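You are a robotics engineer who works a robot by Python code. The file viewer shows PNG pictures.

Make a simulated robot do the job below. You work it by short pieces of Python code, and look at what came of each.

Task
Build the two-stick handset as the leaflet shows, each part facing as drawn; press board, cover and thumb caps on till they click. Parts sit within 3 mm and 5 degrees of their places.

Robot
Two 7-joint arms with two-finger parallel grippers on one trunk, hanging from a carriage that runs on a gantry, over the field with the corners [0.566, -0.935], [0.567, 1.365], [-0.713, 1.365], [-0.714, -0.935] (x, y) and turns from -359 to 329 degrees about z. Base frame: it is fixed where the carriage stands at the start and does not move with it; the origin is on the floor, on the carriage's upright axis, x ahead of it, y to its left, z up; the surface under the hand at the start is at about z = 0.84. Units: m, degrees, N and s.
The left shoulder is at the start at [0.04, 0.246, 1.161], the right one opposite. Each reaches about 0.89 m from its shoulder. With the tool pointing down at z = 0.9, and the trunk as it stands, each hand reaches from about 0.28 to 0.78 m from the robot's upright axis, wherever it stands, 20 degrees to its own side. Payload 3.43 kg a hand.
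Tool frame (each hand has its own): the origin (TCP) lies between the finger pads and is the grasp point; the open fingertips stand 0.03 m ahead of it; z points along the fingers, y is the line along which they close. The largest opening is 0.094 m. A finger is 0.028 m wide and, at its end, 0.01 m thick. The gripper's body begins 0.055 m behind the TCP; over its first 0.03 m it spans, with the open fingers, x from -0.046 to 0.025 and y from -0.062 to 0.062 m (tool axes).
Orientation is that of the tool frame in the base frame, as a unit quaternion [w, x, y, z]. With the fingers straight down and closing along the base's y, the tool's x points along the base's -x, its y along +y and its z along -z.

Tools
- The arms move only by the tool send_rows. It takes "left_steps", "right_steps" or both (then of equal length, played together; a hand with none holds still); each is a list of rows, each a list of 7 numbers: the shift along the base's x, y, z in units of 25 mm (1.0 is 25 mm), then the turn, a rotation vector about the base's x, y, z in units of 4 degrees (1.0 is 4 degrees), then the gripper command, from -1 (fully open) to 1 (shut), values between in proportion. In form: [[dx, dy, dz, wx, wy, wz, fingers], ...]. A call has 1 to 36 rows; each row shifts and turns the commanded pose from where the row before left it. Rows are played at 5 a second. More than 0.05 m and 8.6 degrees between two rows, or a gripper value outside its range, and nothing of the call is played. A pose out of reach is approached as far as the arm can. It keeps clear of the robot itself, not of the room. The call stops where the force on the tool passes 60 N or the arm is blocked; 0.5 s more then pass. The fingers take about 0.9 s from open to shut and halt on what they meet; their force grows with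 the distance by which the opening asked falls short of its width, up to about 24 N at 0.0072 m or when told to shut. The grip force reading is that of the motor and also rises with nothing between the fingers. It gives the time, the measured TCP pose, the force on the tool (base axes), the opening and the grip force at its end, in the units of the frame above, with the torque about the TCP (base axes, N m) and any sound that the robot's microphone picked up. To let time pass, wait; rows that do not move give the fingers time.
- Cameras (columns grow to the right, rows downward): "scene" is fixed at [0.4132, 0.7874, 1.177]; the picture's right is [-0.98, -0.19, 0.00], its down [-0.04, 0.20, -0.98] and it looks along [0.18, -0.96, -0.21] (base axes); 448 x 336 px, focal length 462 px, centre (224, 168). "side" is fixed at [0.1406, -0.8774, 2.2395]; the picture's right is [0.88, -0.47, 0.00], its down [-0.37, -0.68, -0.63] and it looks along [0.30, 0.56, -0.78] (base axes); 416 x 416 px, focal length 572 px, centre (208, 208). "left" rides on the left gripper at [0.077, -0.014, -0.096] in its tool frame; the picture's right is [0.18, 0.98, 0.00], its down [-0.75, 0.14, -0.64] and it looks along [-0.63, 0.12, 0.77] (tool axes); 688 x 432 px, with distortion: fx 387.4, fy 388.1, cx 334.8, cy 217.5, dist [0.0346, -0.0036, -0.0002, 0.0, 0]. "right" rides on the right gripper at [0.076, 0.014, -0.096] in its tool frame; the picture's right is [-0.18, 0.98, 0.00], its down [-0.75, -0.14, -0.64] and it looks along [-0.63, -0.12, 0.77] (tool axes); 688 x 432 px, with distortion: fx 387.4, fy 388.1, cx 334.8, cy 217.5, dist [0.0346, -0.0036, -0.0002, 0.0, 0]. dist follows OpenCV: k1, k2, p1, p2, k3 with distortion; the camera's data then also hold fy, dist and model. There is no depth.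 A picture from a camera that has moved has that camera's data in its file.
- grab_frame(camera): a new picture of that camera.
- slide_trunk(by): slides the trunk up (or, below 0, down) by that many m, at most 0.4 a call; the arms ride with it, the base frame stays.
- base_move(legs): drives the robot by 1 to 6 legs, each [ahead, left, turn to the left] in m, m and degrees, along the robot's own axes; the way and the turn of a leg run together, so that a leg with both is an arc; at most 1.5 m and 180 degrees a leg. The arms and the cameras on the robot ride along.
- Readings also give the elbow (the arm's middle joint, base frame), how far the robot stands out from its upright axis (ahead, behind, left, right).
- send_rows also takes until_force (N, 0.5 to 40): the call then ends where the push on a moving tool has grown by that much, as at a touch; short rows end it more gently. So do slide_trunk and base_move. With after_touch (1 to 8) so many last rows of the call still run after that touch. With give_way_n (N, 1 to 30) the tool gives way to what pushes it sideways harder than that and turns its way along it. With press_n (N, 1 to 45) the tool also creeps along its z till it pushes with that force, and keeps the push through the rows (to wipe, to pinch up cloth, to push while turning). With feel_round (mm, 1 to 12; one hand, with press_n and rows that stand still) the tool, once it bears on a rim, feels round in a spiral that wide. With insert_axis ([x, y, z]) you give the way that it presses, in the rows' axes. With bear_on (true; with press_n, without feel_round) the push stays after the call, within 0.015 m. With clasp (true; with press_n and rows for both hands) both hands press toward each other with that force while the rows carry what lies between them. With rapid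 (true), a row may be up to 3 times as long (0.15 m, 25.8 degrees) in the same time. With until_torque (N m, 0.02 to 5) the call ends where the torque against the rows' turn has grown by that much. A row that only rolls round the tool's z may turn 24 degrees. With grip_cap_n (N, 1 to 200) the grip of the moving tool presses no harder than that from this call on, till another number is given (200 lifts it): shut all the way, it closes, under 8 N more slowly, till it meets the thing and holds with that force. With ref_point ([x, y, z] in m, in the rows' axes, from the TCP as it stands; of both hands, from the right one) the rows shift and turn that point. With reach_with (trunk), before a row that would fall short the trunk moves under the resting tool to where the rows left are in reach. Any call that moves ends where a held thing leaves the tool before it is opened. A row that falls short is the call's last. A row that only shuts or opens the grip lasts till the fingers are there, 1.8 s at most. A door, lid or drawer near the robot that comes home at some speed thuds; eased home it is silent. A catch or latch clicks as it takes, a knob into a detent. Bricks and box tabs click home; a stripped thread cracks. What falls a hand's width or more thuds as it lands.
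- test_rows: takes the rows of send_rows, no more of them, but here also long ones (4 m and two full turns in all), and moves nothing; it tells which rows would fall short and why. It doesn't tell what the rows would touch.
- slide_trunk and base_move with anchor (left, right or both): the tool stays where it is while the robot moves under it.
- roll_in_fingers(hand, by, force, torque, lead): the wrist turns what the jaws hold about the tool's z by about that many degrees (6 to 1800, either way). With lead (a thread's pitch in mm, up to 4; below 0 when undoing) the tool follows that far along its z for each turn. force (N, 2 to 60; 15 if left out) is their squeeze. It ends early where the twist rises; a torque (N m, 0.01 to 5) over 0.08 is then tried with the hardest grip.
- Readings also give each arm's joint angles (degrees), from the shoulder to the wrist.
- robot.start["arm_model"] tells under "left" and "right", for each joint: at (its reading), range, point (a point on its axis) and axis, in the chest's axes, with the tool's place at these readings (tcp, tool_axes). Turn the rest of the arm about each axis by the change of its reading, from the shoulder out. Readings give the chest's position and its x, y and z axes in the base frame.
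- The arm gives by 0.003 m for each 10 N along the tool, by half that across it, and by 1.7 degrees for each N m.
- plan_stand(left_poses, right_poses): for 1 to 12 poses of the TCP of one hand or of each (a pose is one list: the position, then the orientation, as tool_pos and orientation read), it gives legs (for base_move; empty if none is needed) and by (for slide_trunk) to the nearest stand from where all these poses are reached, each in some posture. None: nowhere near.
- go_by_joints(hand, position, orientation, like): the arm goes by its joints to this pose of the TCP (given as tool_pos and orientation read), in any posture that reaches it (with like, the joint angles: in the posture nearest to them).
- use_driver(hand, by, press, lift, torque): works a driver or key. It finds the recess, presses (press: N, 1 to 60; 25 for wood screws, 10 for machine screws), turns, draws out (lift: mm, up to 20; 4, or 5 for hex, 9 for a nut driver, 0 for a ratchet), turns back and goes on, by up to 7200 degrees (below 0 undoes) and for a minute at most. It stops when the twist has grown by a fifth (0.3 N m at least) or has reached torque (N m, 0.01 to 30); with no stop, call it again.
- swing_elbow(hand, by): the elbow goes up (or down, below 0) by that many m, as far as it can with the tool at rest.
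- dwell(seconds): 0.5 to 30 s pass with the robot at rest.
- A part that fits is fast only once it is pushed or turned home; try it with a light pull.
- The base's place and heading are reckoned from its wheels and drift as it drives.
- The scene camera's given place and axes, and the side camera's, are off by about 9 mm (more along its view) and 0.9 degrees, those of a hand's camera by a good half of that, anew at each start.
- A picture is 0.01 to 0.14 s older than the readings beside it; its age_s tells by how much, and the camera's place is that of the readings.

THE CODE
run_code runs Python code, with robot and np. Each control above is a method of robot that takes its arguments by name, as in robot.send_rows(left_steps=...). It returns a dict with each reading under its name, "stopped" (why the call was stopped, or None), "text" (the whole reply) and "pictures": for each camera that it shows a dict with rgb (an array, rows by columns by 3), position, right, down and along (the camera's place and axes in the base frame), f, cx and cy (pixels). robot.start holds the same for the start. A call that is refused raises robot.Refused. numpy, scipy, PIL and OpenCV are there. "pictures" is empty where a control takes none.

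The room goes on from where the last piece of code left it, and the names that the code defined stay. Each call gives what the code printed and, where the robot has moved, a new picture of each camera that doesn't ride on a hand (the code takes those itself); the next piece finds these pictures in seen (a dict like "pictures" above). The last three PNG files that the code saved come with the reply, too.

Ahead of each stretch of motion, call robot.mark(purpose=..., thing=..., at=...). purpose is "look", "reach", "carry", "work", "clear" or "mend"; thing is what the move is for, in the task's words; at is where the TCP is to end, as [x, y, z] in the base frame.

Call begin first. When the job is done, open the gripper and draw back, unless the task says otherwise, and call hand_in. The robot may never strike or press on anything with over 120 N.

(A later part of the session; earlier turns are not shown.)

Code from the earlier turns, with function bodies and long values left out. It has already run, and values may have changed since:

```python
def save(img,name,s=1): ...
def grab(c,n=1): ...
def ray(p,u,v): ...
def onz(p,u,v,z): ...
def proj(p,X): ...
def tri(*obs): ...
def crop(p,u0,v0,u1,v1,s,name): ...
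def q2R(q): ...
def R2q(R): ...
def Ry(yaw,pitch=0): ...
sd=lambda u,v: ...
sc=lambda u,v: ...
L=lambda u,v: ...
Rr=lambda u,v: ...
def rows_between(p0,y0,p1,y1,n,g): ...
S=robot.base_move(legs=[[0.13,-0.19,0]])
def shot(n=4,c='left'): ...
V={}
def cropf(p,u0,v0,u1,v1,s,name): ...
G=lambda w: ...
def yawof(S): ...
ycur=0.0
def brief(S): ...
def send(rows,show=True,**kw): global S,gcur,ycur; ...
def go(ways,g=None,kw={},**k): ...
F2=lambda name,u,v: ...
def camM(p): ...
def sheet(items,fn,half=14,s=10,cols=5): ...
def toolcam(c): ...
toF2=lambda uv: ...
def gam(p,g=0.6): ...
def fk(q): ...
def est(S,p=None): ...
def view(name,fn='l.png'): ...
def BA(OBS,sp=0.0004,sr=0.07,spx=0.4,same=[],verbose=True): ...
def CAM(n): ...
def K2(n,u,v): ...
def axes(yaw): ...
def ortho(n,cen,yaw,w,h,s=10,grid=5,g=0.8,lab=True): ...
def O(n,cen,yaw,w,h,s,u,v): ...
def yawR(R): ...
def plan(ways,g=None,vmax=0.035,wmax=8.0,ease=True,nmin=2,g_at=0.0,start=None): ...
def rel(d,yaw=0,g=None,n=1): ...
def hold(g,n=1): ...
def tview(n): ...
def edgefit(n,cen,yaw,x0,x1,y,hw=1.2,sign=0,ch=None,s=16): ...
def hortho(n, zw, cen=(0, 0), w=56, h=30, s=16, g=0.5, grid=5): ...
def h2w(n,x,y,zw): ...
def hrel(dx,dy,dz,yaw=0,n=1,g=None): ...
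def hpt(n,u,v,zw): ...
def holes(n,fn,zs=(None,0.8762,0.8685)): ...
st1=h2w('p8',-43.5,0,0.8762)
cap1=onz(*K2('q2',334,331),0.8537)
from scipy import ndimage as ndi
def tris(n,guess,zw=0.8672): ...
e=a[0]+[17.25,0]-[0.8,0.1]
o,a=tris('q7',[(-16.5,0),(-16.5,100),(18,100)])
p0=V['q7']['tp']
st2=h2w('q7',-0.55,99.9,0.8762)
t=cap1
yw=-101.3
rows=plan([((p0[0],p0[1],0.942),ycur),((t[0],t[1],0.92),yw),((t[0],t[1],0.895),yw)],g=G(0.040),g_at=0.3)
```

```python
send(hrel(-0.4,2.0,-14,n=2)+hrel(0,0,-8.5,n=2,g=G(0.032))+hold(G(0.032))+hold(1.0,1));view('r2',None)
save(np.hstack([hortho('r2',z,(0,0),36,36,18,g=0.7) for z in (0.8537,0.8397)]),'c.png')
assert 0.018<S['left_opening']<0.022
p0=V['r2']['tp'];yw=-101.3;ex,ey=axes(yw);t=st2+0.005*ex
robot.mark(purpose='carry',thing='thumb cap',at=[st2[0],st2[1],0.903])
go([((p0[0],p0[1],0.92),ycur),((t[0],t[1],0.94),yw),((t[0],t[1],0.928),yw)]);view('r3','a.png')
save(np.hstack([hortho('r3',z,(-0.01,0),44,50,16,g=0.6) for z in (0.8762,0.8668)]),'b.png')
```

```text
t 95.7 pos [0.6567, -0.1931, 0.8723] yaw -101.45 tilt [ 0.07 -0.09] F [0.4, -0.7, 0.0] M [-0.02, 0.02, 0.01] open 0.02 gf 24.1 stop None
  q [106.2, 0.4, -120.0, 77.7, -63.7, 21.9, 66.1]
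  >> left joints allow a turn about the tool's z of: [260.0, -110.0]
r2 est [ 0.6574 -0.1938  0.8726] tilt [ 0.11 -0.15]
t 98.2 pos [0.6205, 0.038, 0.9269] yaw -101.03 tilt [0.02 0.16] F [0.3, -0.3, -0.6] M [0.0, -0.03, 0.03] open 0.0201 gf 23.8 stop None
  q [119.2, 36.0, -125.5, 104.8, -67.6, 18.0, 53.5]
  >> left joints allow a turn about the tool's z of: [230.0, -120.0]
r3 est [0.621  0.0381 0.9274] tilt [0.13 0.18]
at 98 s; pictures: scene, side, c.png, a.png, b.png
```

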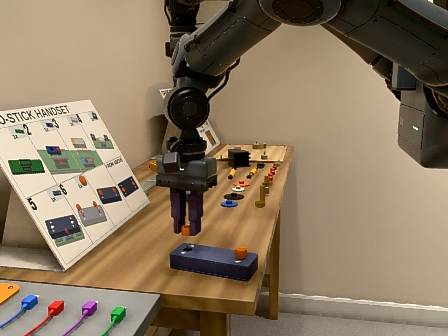

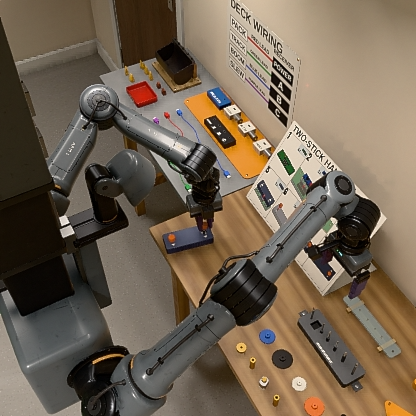

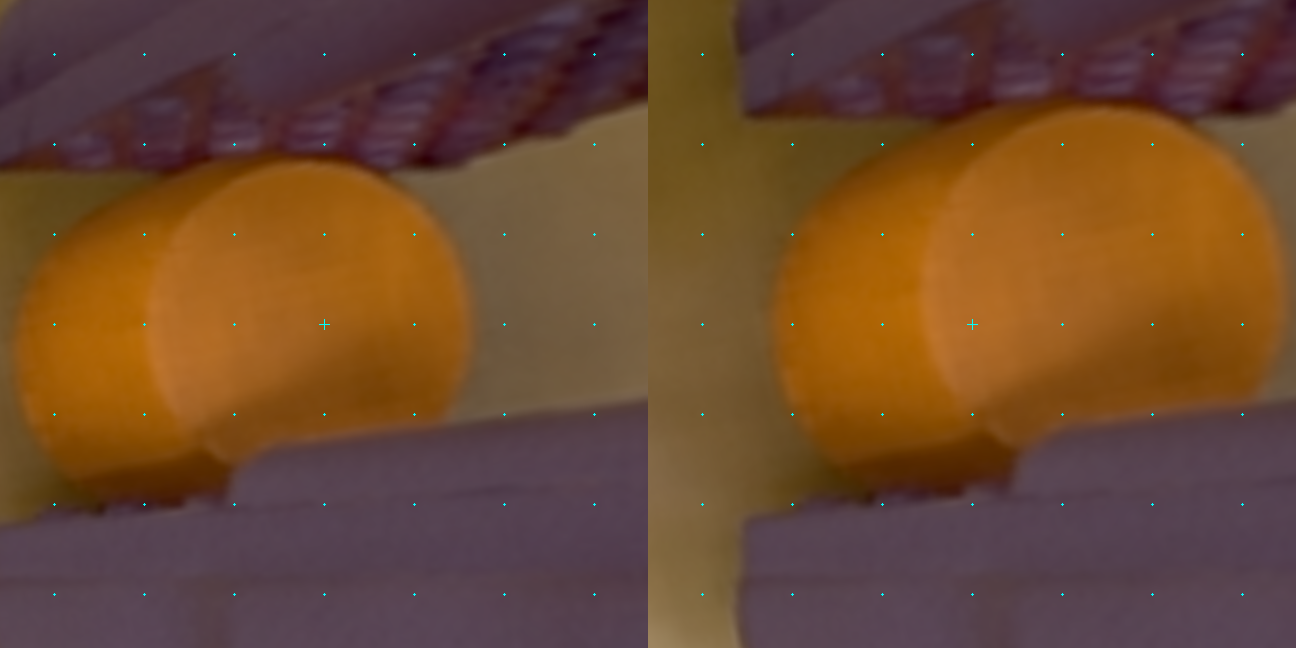

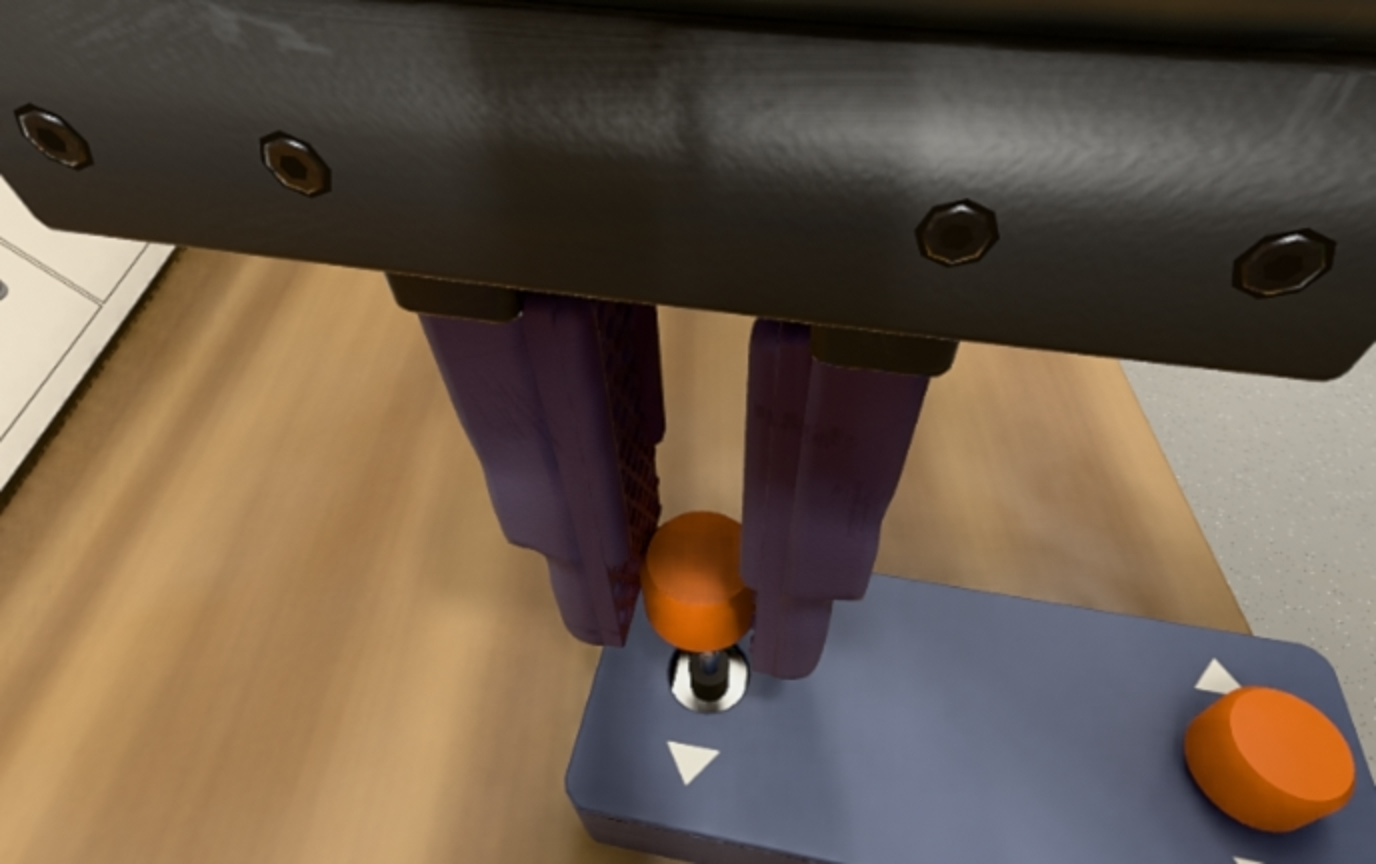

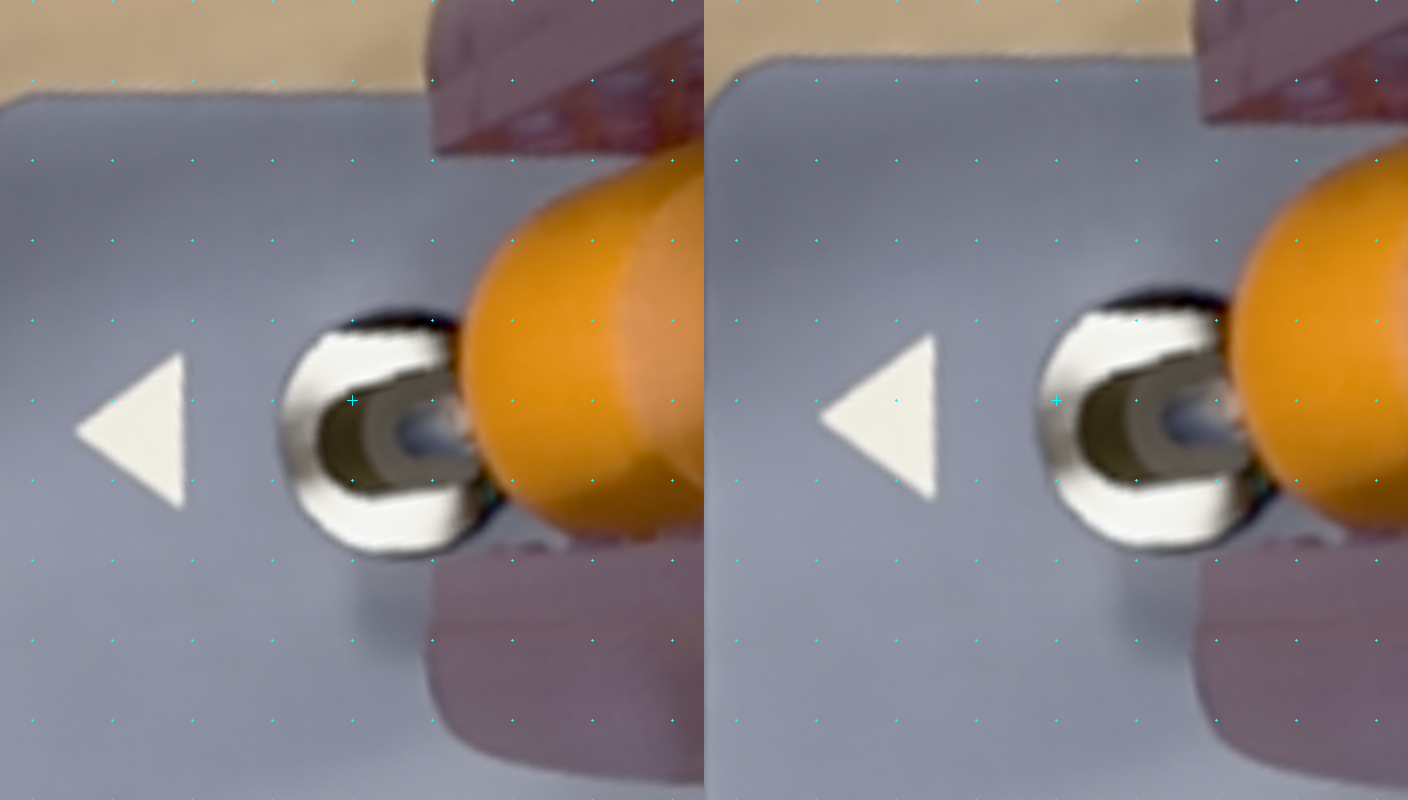

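```python
def tri1(n,gx,gy,zw=0.8680):
    im=hortho(n,zw,(gx/1e3,gy/1e3),14,18,16,g=1,grid=0).astype(float)[...,0]
    m=im>(np.median(im)+np.percentile(im,97))/2;l,k=ndi.label(m);i=1+np.argmax(ndi.sum(m,l,range(1,k+1)))
    v,u=ndi.center_of_mass(l==i);return np.array([gx+u/16-7,gy+9-v/16]),(l==i).sum()/256
print(tri1('r3',-20.5,-1),tri1('q6',-17,0))
send(hrel(-2.3,-1.2,-10,n=2)+hrel(0,0,-5.5,n=2),until_force=3);view('r4',None)
a,ar=tri1('r4',-18.5,0);e=a+[17.25,0]-[-0.9,0.1];print(a,ar,e)
```

```text
(array([-20.4476,  -1.1605]), np.float64(37.33984375)) (array([-16.5091,   0.0282]), np.float64(35.44921875))
t 99.3 pos [0.6195, 0.0396, 0.9124] yaw -101.03 tilt [0.03 0.32] F [0.1, -0.7, -0.5] M [-0.03, 0.0, 0.01] open 0.0201 gf 24.0 stop None
  q [117.5, 36.2, -125.9, 104.7, -66.6, 16.3, 53.4]
  >> left joints allow a turn about the tool's z of: [230.0, -120.0]
r4 est [0.6204 0.0398 0.9123] tilt [0.11 0.27]
[-18.7686  -0.2579] 36.85546875 [-0.6186 -0.3579]
at 99 s; pictures: scene, side
```

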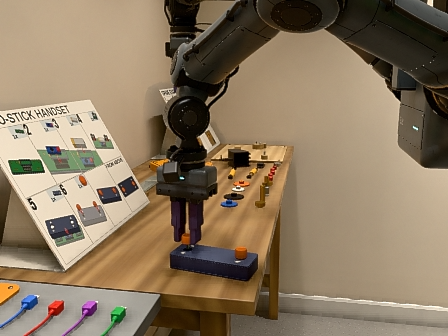

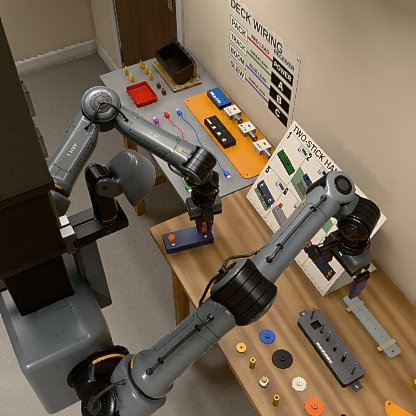

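```python
robot.mark(purpose='work',thing='thumb cap',at=[0.620,0.040,0.9015])
send(hrel(-0.6,-0.3,-1.5,n=1)+hrel(0,0,-3.3,n=3),until_force=3);view('r5',None)
a,ar=tri1('r5',-18.5,0);e=a+[17.25,0]-[-0.9,0.1];print(a,ar,e)
```

```text
t 100.6 pos [0.6197, 0.0413, 0.9076] yaw -100.87 tilt [0.02 0.16] F [0.4, 0.3, -0.1] M [0.03, 0.01, -0.01] open 0.0201 gf 23.6 stop None
  q [117.0, 36.3, -126.0, 104.8, -66.2, 15.8, 53.4]
  >> left joints allow a turn about the tool's z of: [230.0, -120.0]
r5 est [0.6199 0.04   0.9077] tilt [0.11 0.12]
[-18.1261   0.9436] 36.98046875 [0.0239 0.8436]
at 101 s; pictures: scene, side
```

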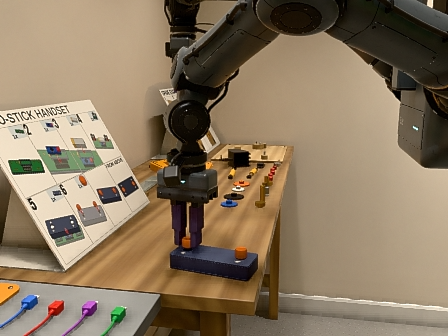

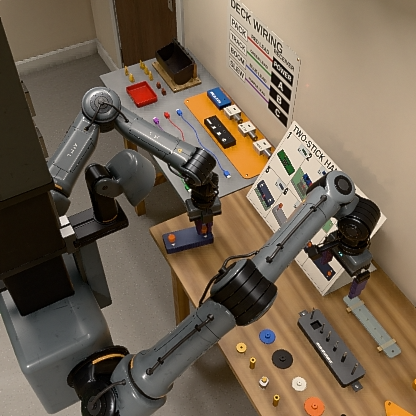

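```python
send(hrel(0,0.8,-0.2,n=1)+hrel(0,0.1,-2.5,n=2),until_force=3);view('r6',None)
a,ar=tri1('r6',-18.5,0);e=a+[17.25,0]-[-0.9,0.1];print(a,ar,e)
if not S['stopped'] and np.linalg.norm(e)<0.6 and S['left_contact_force'][2]<2:
    send(hrel(e[0],e[1],-8,n=6)+hold(1.0,2),until_force=11);view('r7','a.png')
    print(tri1('r7',-18.5,0))
    crop(grab('scene',4),150,215,280,295,9,'c.png')
```

```text
t 101.6 pos [0.6194, 0.0399, 0.9046] yaw -101.03 tilt [0.02 0.16] F [1.3, -0.4, 1.1] M [-0.03, -0.02, 0.01] open 0.0201 gf 24.4 stop None
  q [116.7, 36.3, -126.0, 104.7, -66.1, 15.6, 53.4]
  >> left joints allow a turn about the tool's z of: [230.0, -120.0]
r6 est [0.6197 0.0401 0.9052] tilt [0.09 0.18]
[-18.284    0.5504] 36.52734375 [-0.134   0.4504]
t 103.6 pos [0.6215, 0.0403, 0.9025] yaw -101.03 tilt [0.02 0.16] F [-0.2, 0.1, 0.2] M [0.0, 0.04, 0.01] open 0.0201 gf 24.5 stop stopped in row 7 (left hand): the force on the tool changed by as much as was asked; the commanded pose now lies on the row's line, as far along as the tool got
  q [116.2, 36.0, -125.9, 104.3, -65.9, 15.4, 53.4]
  >> left joints allow a turn about the tool's z of: [230.0, -120.0]
  >> heard: snap
  >> stopped in row 7 (left hand): the force on the tool changed by as much as was asked; the commanded pose now lies on the row's line, as far along as the tool got
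r7 est [0.6213 0.0387 0.9027] tilt [0.1  0.12]
(array([-18.5157,  -0.1825]), np.float64(37.1875))
at 104 s; pictures: scene, side, a.png, c.png
```

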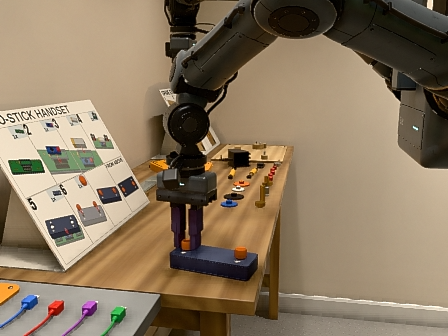

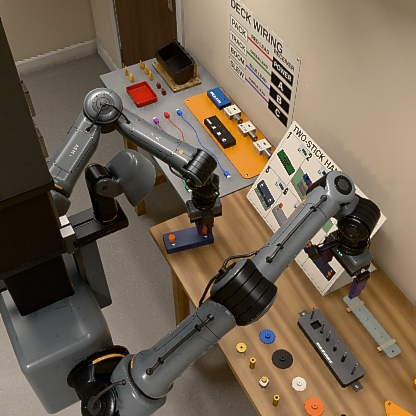

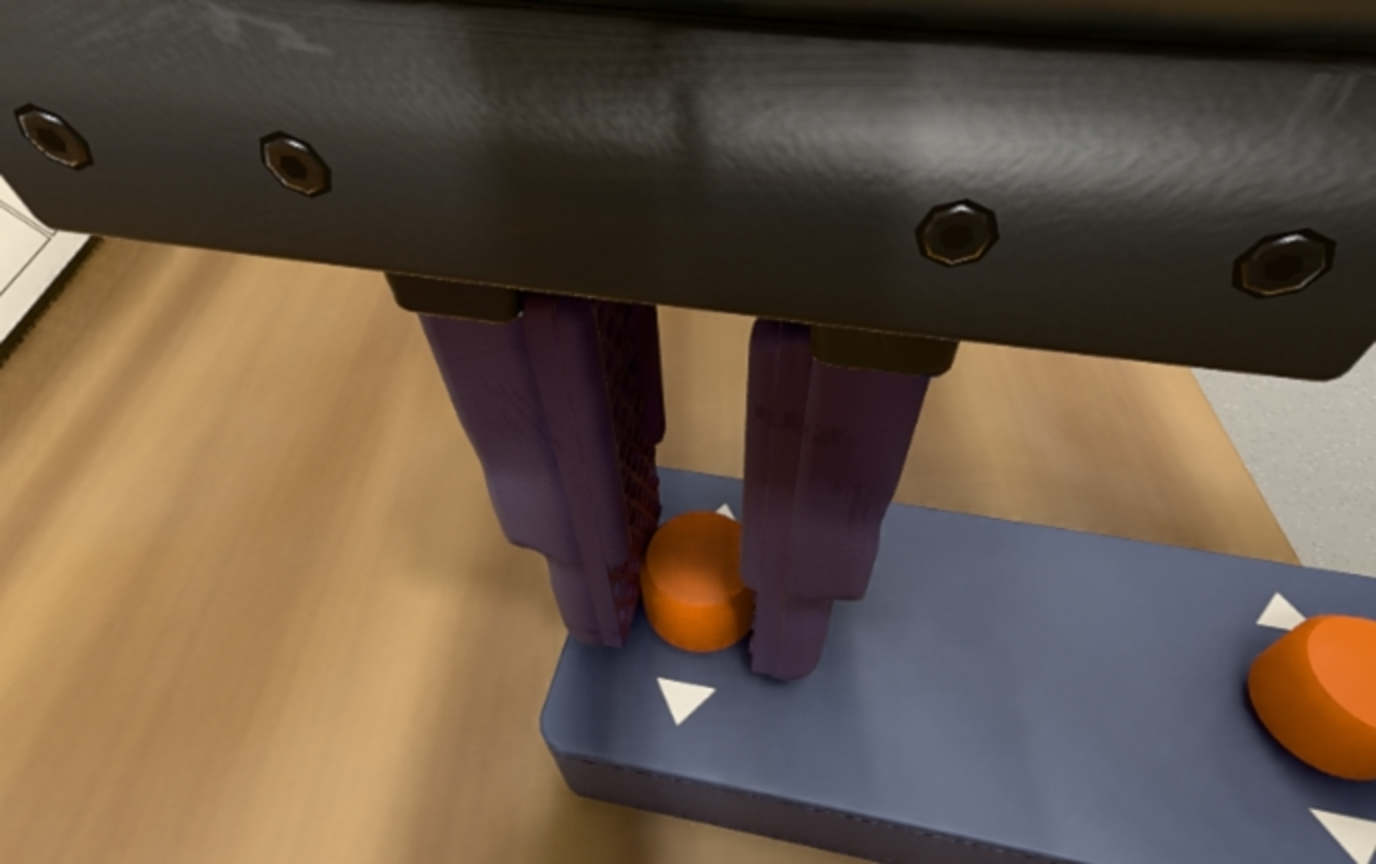

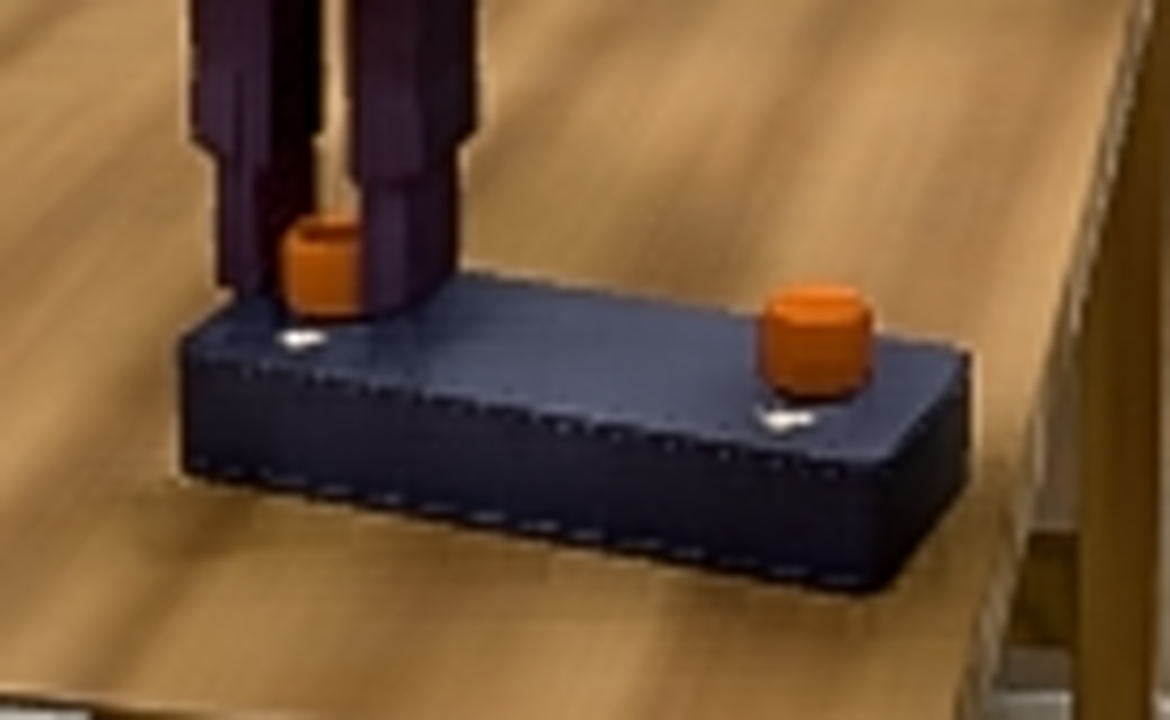

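```python
p0=V['r7']['tp']
robot.mark(purpose='clear',thing='two-stick handset',at=[0.585,0.10,1.06])
send(hold(G(0.038),1),show=False)
go([((p0[0],p0[1],0.955),ycur),((0.585,0.10,1.06),ycur)],g=-1.0,g_at=0.2);view('z1','a.png')
cen=(st1+st2)/2
save(np.vstack([ortho('z1',(cen[0],cen[1],z),-11.3,160,70,7,g=0.8) for z in (0.8675,0.8830)]),'b.png')
crop(grab('scene',4),150,215,280,295,9,'c.png')
```

```text
t 106.1 pos [0.5827, 0.0996, 1.0593] yaw -101.03 tilt [-0.02 -0.16] F [0.2, -0.8, -0.6] M [-0.01, 0.0, 0.01] open 0.0939 gf 0.0 stop None
  q [142.3, 43.2, -131.7, 110.0, -76.2, 32.9, 45.6]
  >> left joints allow a turn about the tool's z of: [220.0, -120.0]
z1 est [0.5836 0.0988 1.0604] tilt [-0.05 -0.12]
at 106 s; pictures: scene, side, a.png, b.png, c.png
```

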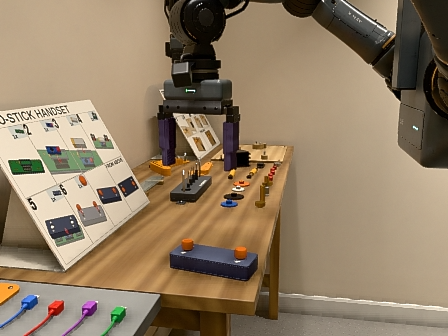

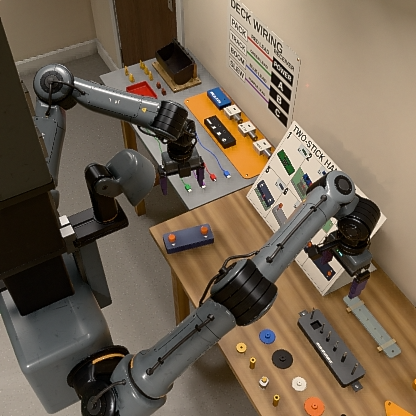

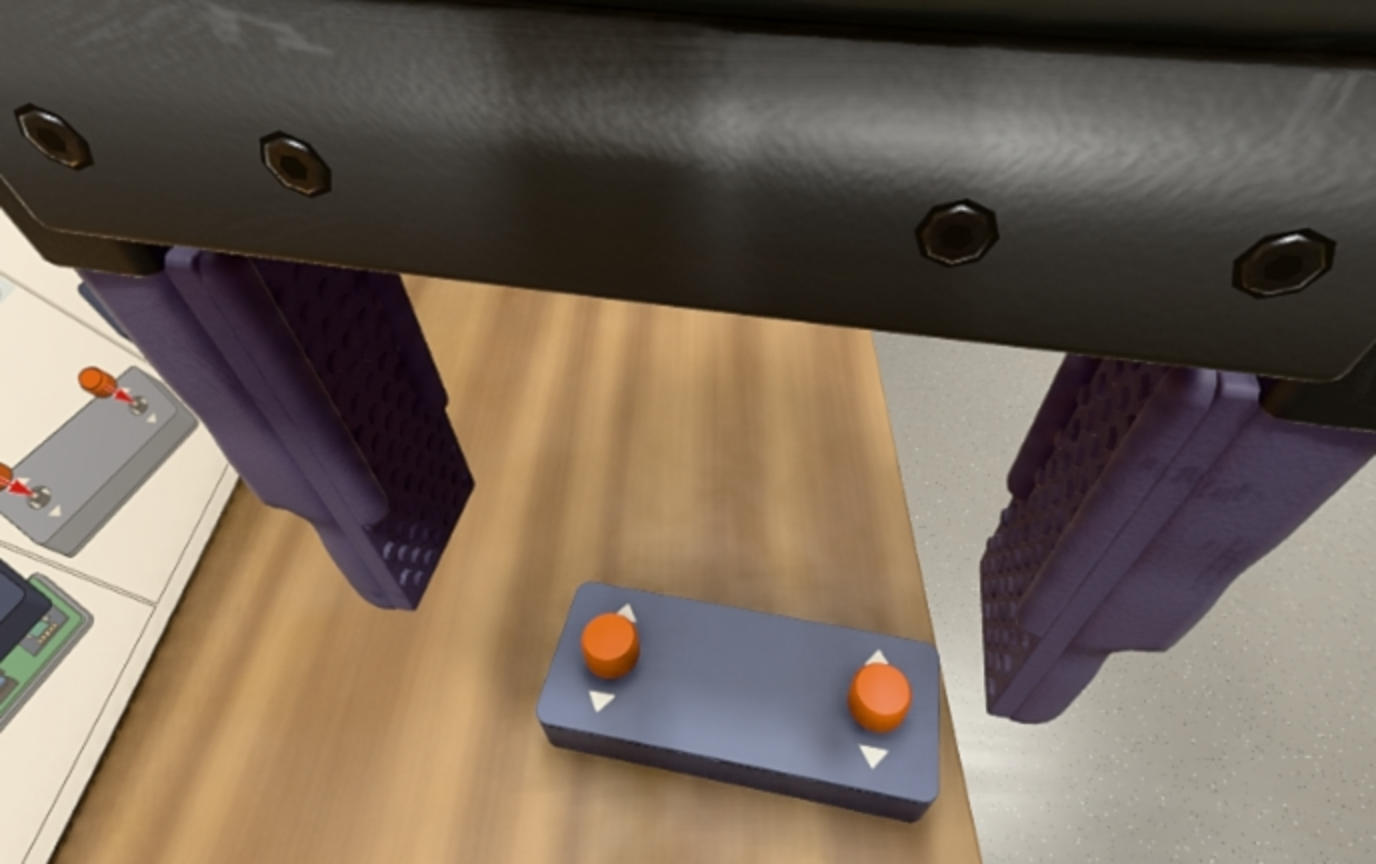

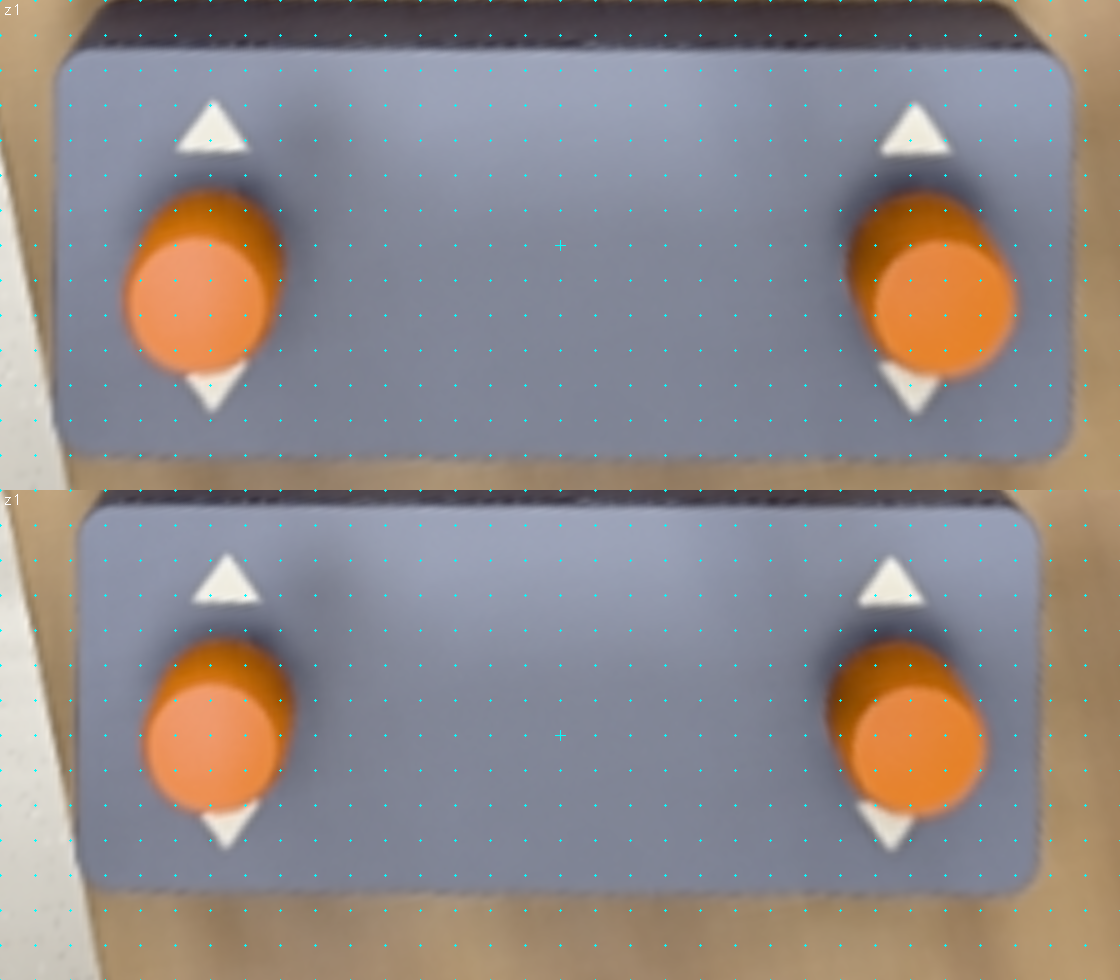

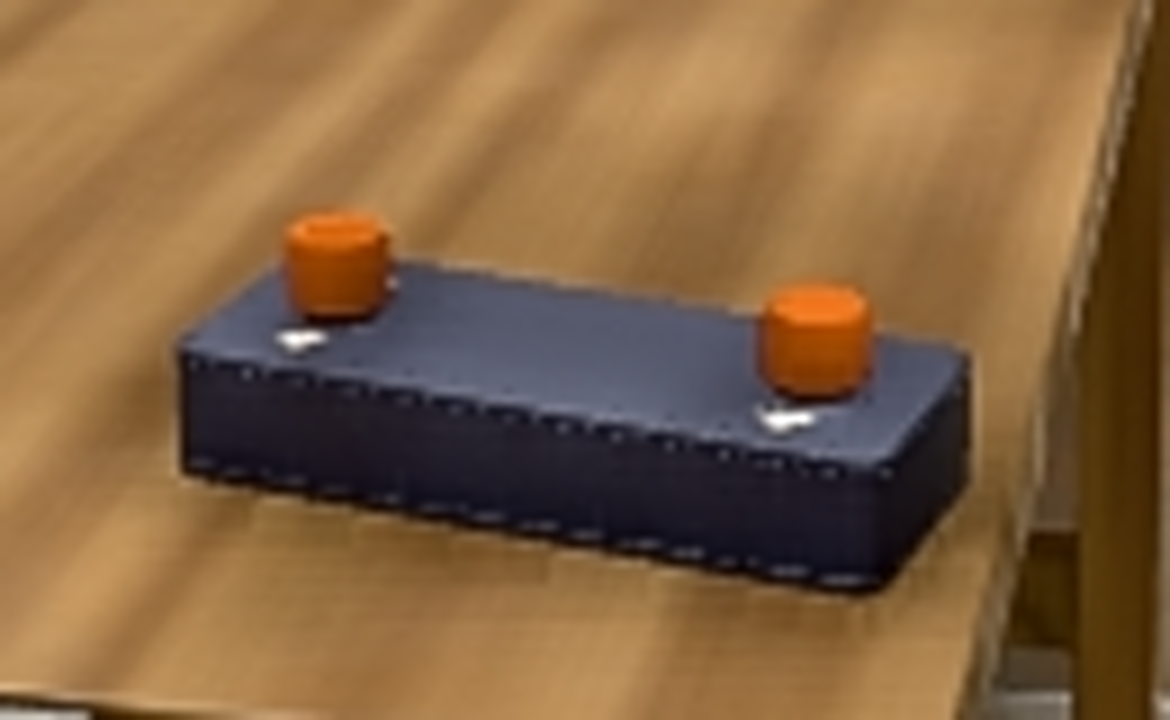

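Request:
hand_in()

```text
Handed in.
```

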